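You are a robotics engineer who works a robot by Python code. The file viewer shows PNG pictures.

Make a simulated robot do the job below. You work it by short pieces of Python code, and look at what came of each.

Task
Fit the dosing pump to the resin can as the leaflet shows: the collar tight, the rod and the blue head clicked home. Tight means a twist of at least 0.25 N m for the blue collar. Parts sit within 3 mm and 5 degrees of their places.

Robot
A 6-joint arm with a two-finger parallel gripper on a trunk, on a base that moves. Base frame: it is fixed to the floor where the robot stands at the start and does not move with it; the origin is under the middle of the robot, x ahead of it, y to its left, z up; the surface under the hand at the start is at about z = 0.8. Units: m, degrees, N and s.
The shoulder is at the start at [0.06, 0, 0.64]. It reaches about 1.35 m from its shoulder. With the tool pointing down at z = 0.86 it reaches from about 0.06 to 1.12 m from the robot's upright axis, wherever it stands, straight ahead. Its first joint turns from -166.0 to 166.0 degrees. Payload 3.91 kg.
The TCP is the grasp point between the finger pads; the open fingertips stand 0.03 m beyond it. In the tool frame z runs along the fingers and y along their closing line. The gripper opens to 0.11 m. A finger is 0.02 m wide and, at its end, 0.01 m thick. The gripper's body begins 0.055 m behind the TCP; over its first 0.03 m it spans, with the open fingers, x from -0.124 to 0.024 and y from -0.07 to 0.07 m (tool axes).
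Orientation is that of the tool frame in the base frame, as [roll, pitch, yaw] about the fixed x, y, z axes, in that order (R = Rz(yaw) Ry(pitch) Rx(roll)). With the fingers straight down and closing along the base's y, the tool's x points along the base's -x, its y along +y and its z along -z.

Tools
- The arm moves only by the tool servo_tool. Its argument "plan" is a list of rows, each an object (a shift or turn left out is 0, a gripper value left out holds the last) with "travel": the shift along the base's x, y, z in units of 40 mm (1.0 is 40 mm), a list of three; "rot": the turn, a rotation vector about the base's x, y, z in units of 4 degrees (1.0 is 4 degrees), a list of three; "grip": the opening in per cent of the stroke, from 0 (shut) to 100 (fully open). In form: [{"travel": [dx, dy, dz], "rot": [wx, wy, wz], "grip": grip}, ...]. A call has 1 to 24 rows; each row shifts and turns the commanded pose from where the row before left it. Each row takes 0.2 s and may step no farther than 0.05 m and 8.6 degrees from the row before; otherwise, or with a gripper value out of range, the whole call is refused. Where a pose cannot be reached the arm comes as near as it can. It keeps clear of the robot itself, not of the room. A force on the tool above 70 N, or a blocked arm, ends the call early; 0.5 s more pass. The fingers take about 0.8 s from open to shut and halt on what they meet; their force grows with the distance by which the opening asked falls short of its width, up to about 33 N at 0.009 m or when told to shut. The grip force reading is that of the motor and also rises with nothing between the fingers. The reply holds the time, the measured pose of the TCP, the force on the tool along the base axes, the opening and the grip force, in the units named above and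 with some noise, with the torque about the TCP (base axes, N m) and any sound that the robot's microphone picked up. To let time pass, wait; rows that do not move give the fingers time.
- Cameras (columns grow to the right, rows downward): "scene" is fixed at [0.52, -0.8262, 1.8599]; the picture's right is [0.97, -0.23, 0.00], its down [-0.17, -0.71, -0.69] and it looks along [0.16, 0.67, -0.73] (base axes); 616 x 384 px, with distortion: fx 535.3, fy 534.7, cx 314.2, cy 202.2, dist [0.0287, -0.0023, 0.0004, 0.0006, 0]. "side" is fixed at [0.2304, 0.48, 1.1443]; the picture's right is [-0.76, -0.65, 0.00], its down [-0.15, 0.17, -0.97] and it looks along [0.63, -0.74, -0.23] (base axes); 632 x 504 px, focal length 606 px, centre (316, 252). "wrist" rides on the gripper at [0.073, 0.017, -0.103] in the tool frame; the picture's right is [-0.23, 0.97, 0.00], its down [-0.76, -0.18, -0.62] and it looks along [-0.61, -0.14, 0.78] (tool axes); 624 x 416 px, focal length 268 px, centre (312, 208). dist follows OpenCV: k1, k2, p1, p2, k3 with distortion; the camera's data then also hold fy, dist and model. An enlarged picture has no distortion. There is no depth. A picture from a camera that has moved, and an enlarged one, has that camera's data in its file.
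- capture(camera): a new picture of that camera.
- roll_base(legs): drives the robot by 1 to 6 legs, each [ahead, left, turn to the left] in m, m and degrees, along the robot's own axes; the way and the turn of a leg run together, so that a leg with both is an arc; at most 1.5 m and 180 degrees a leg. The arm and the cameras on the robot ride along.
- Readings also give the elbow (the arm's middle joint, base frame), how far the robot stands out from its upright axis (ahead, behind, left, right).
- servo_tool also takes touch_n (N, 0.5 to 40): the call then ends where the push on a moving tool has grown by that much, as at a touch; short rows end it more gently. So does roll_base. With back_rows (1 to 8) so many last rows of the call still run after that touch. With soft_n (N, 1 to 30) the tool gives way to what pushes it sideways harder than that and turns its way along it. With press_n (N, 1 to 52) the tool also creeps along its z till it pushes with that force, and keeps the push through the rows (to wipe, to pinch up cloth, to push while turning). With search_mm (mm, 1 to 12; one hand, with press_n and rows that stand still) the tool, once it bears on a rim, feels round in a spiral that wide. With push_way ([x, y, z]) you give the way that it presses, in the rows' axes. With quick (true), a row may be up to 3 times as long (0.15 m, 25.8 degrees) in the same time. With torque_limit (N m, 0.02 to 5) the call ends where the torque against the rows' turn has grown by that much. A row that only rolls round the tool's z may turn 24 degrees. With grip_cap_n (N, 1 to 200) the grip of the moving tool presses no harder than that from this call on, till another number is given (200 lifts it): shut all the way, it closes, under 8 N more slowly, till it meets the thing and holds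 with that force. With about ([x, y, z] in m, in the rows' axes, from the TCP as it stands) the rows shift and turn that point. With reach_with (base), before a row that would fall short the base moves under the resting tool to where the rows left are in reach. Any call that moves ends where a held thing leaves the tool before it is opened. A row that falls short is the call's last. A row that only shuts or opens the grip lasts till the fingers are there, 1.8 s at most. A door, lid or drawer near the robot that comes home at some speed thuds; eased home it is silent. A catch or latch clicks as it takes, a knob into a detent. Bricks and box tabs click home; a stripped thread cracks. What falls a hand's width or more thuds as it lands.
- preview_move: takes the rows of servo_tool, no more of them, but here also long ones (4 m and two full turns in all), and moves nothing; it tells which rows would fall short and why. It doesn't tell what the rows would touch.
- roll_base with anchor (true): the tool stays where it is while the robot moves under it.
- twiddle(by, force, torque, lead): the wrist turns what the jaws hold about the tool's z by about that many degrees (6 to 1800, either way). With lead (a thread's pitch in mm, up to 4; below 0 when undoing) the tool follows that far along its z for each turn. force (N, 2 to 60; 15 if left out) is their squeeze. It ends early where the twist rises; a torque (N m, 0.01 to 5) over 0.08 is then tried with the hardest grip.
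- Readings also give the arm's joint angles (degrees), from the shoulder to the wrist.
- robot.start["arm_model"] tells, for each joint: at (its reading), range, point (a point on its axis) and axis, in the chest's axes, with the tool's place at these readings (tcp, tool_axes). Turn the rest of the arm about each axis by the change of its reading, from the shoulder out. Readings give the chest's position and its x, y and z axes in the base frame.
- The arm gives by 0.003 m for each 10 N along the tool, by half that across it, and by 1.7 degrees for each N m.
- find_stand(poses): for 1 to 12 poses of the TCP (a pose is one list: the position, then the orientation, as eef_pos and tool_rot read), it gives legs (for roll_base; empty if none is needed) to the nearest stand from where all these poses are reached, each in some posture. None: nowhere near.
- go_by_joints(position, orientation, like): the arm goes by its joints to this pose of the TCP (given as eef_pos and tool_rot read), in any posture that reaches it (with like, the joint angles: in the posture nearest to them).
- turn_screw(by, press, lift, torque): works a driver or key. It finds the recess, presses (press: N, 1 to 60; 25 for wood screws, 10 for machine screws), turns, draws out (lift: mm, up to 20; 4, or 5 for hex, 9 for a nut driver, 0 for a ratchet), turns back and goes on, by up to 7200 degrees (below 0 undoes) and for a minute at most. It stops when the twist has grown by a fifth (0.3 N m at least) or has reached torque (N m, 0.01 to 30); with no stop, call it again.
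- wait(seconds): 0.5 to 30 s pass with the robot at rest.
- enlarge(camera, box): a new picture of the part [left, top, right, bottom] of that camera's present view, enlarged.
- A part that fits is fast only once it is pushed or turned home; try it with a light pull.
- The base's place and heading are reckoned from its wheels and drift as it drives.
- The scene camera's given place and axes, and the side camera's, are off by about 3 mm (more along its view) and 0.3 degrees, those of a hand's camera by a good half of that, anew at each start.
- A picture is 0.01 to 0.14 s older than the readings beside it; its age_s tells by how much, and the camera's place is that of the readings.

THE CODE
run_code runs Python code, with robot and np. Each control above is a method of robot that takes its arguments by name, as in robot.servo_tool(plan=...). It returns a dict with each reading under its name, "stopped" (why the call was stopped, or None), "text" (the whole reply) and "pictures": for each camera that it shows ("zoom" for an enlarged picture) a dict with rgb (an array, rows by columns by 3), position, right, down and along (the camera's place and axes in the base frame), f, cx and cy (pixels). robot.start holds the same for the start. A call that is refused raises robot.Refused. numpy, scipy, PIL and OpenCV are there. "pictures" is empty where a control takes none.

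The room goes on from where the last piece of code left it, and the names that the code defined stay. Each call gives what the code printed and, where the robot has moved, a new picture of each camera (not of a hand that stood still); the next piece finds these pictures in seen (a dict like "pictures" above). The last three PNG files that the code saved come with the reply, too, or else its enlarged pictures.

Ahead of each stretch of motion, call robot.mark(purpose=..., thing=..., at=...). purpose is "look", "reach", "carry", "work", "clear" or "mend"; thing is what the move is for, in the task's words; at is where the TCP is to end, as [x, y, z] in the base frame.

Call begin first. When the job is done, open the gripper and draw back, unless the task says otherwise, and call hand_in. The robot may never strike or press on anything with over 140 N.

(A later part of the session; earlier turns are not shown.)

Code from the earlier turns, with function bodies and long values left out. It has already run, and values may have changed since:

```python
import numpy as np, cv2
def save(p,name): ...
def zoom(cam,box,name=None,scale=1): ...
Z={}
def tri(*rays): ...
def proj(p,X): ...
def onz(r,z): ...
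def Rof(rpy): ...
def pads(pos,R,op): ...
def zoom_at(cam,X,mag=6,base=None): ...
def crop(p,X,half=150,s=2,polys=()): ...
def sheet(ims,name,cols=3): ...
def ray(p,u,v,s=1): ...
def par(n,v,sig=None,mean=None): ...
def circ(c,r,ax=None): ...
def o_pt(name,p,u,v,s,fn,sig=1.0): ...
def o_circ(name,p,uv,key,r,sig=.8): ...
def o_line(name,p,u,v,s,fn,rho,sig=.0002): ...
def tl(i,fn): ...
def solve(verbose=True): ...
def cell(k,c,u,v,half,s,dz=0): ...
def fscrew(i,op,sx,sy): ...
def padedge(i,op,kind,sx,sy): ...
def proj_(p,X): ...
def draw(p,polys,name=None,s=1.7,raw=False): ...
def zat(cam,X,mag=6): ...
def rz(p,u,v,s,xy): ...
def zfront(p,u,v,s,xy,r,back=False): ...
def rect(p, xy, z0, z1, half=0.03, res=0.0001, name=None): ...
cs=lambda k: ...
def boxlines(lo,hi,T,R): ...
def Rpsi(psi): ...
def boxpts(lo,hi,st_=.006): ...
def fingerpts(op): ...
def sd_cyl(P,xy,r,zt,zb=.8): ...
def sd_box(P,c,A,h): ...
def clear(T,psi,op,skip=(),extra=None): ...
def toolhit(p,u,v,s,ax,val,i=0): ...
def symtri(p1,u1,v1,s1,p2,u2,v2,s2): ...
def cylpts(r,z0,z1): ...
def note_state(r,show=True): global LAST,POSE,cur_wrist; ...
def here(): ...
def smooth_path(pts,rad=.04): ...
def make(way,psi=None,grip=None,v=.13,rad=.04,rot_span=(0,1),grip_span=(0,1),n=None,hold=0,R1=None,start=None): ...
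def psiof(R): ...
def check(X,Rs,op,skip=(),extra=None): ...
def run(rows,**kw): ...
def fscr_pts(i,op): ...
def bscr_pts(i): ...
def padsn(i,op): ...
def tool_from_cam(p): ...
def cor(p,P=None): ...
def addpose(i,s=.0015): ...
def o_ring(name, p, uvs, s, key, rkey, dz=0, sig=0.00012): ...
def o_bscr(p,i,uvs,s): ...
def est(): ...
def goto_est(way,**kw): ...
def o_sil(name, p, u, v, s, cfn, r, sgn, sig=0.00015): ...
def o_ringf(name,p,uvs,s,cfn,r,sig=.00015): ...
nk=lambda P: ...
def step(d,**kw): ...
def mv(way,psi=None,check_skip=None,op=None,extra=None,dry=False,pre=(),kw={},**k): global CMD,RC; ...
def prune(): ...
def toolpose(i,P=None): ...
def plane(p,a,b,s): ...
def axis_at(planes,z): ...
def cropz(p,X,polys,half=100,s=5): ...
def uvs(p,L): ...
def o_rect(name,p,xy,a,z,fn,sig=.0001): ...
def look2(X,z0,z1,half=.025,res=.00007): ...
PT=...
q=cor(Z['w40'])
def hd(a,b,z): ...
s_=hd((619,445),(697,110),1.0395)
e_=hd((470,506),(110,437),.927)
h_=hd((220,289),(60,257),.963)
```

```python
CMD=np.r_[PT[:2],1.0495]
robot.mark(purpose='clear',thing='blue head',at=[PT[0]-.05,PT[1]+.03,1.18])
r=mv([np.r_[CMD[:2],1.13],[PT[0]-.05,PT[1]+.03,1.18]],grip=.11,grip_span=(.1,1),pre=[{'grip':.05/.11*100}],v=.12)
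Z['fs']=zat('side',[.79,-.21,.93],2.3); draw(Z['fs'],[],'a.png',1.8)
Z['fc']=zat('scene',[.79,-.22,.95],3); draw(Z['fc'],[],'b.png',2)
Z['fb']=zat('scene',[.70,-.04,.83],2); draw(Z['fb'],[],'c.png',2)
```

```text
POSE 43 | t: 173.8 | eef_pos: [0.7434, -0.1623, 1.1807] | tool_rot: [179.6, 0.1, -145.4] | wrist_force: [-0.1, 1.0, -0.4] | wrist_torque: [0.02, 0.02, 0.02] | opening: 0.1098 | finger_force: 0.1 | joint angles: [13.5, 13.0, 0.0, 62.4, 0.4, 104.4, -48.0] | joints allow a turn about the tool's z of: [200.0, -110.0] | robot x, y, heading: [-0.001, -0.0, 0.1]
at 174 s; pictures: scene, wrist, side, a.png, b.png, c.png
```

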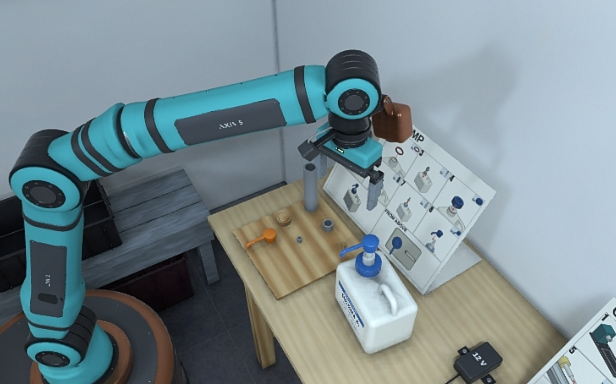

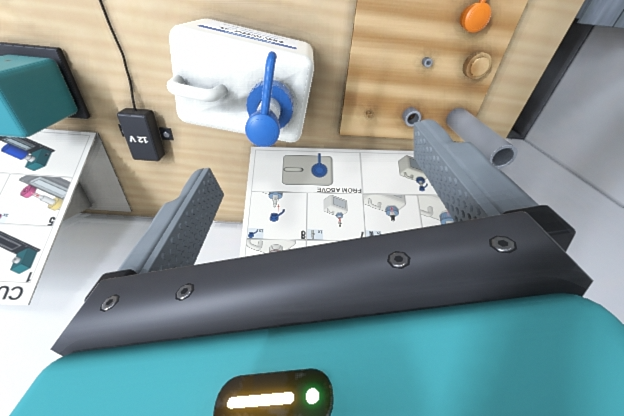

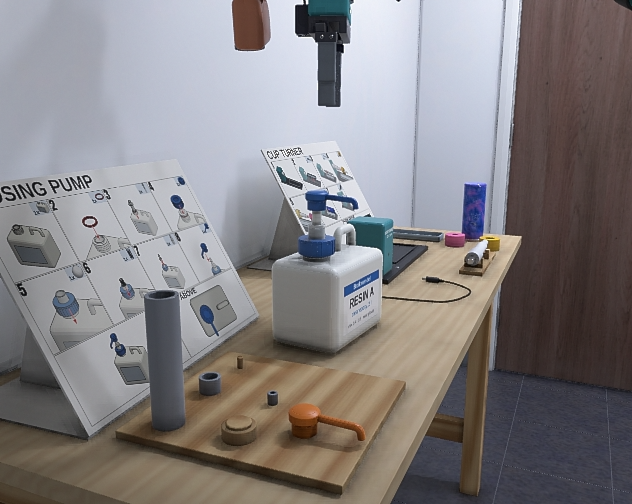

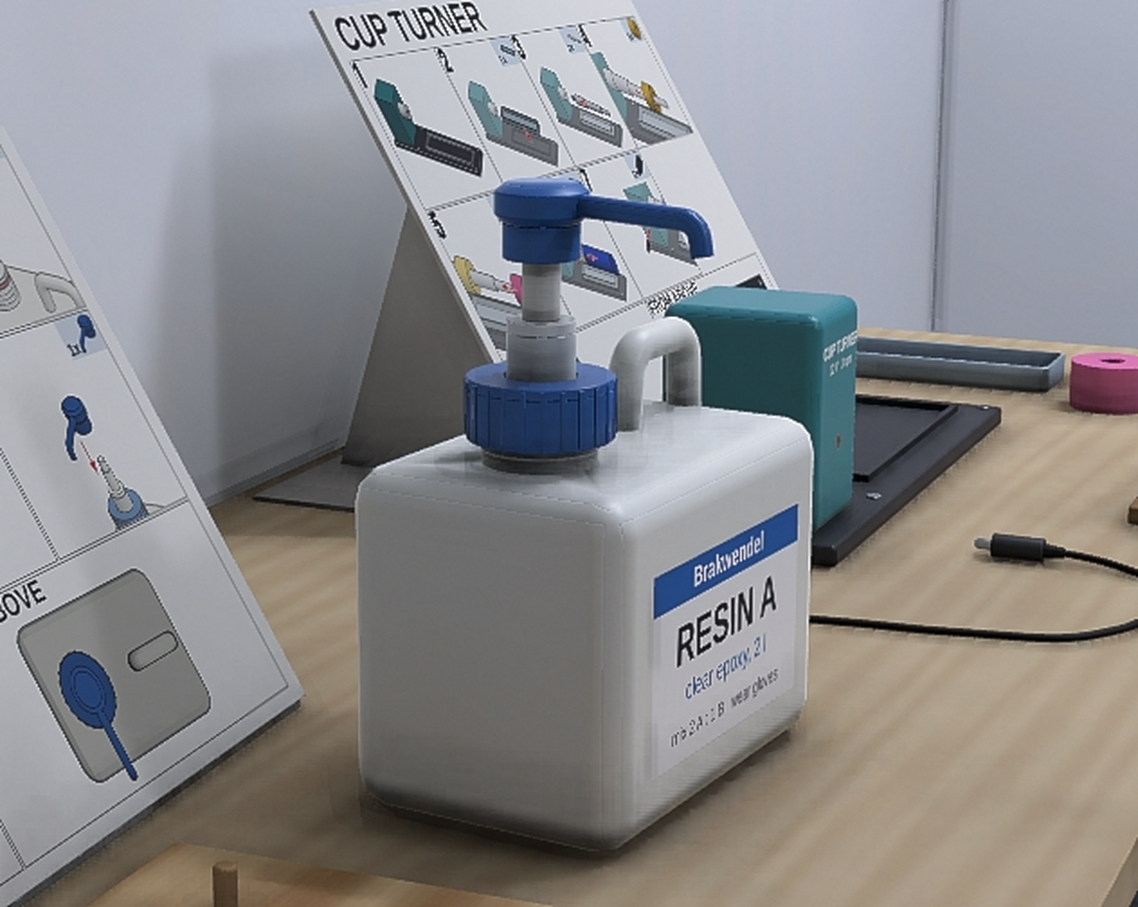

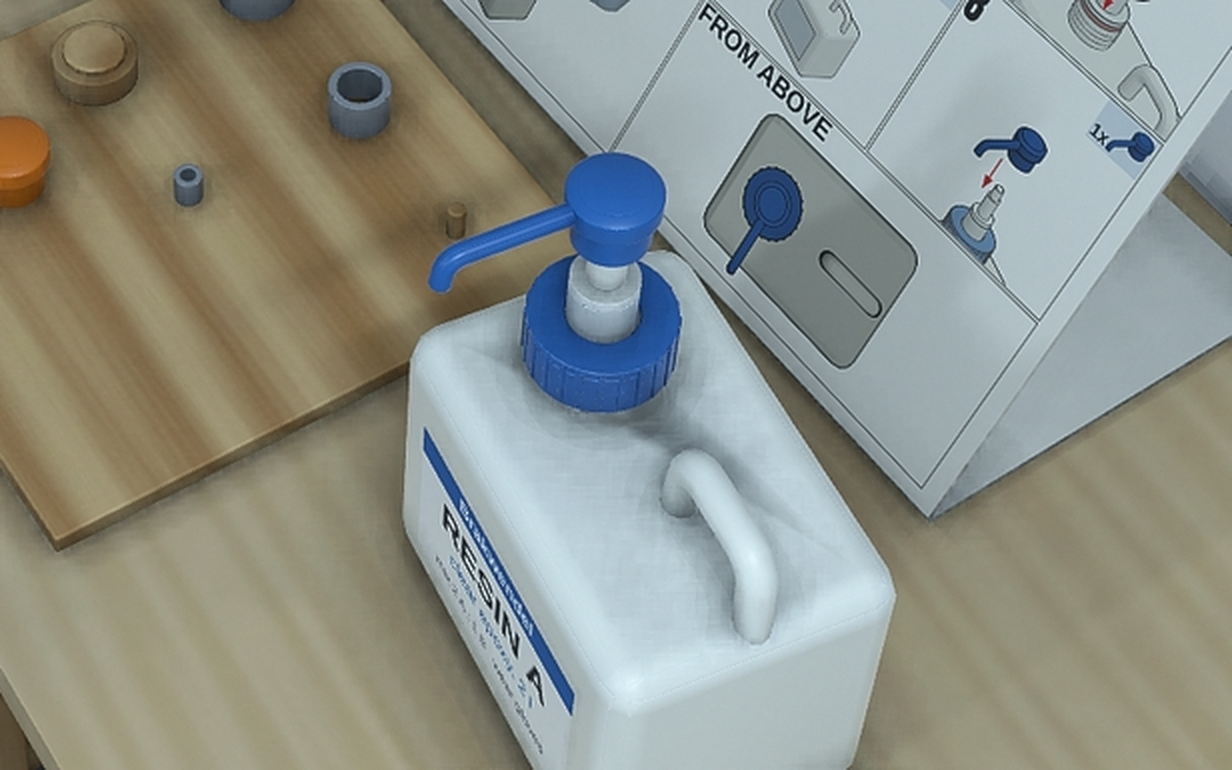

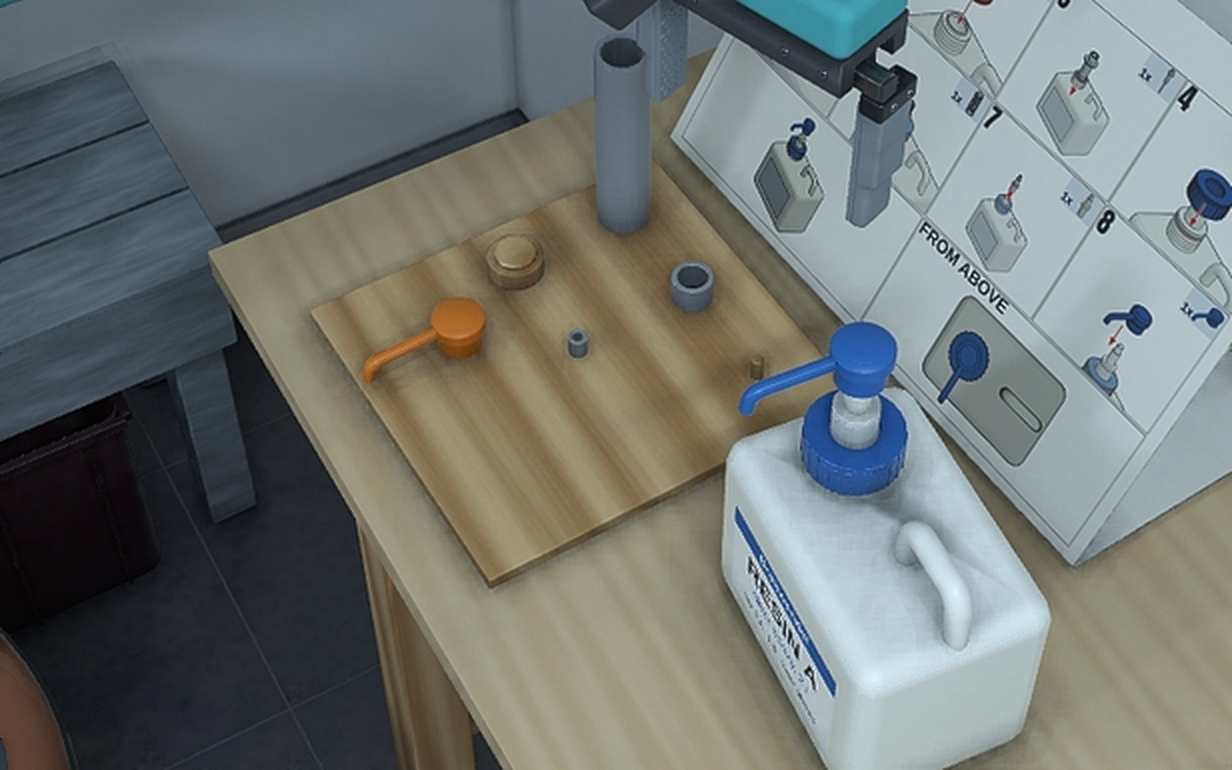

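```python
A=cor(Z['fc']);B_=cor(Z['fs'])
tip=tri(ray(A,439,286,2),ray(B_,702,255,1.8)); l1=tri(ray(A,424,427,2),ray(B_,654,578,1.8)); l2=tri(ray(A,573,693,2),ray(B_,798,504,1.8))
an=lambda d:np.degrees(np.arctan2(d[1],d[0]))
print(tip,'spout',an(tip[0]-PT),'wanted',an(l2[0]-l1[0])-90)
look2(PT,.93,1.04,.035,.00011)
```

```text
(array([ 0.7278, -0.2055,  1.0102]), [0.0006505618201509131, 0.0006505618201508015]) spout -170.13354654065034 wanted -170.42052046283106
at 174 s; pictures: b.png
```

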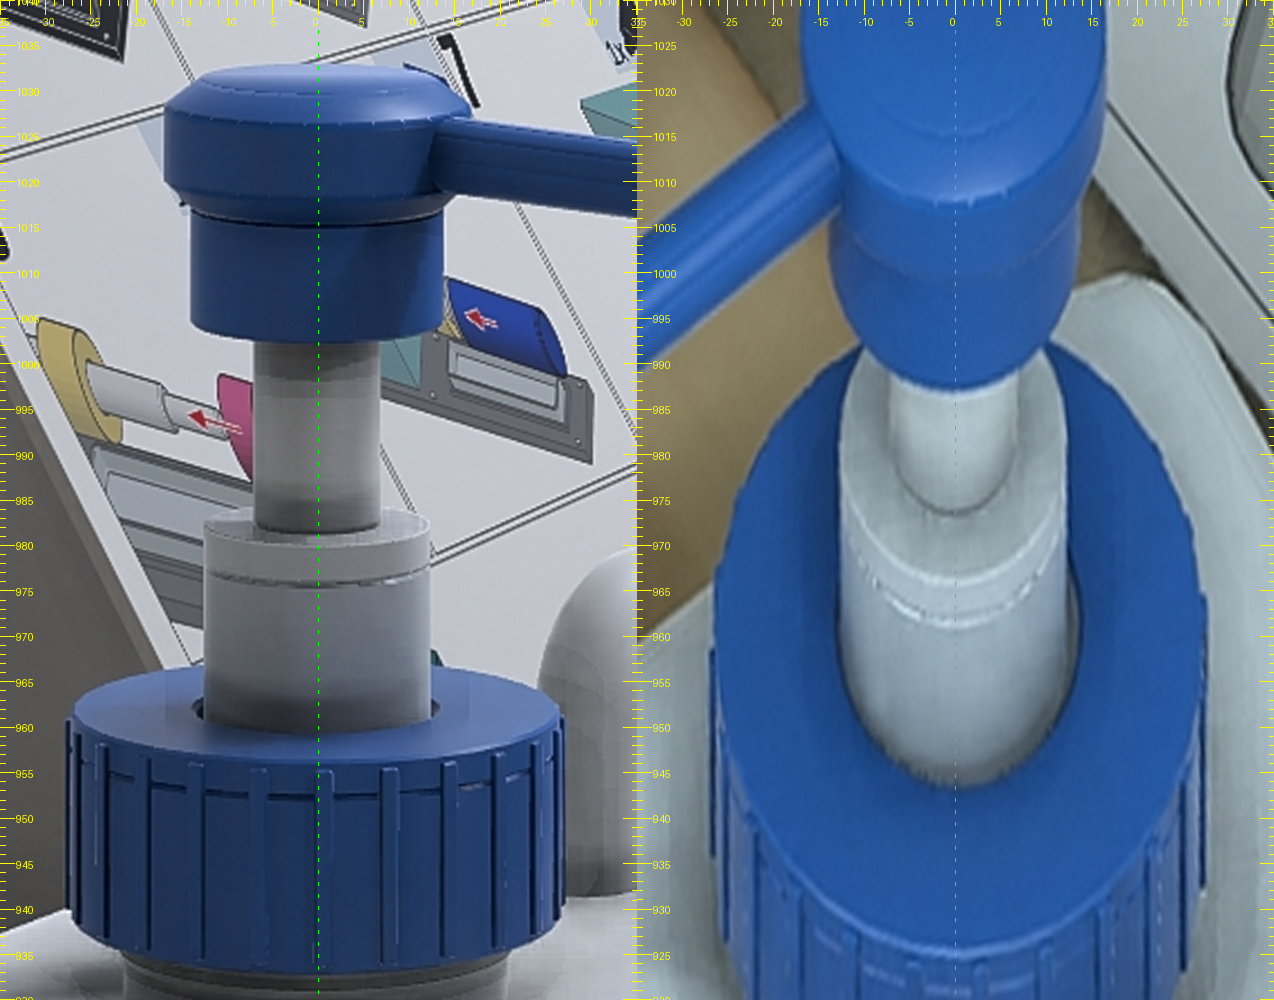

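Request:
hand_in()

```text
Handed in.
```

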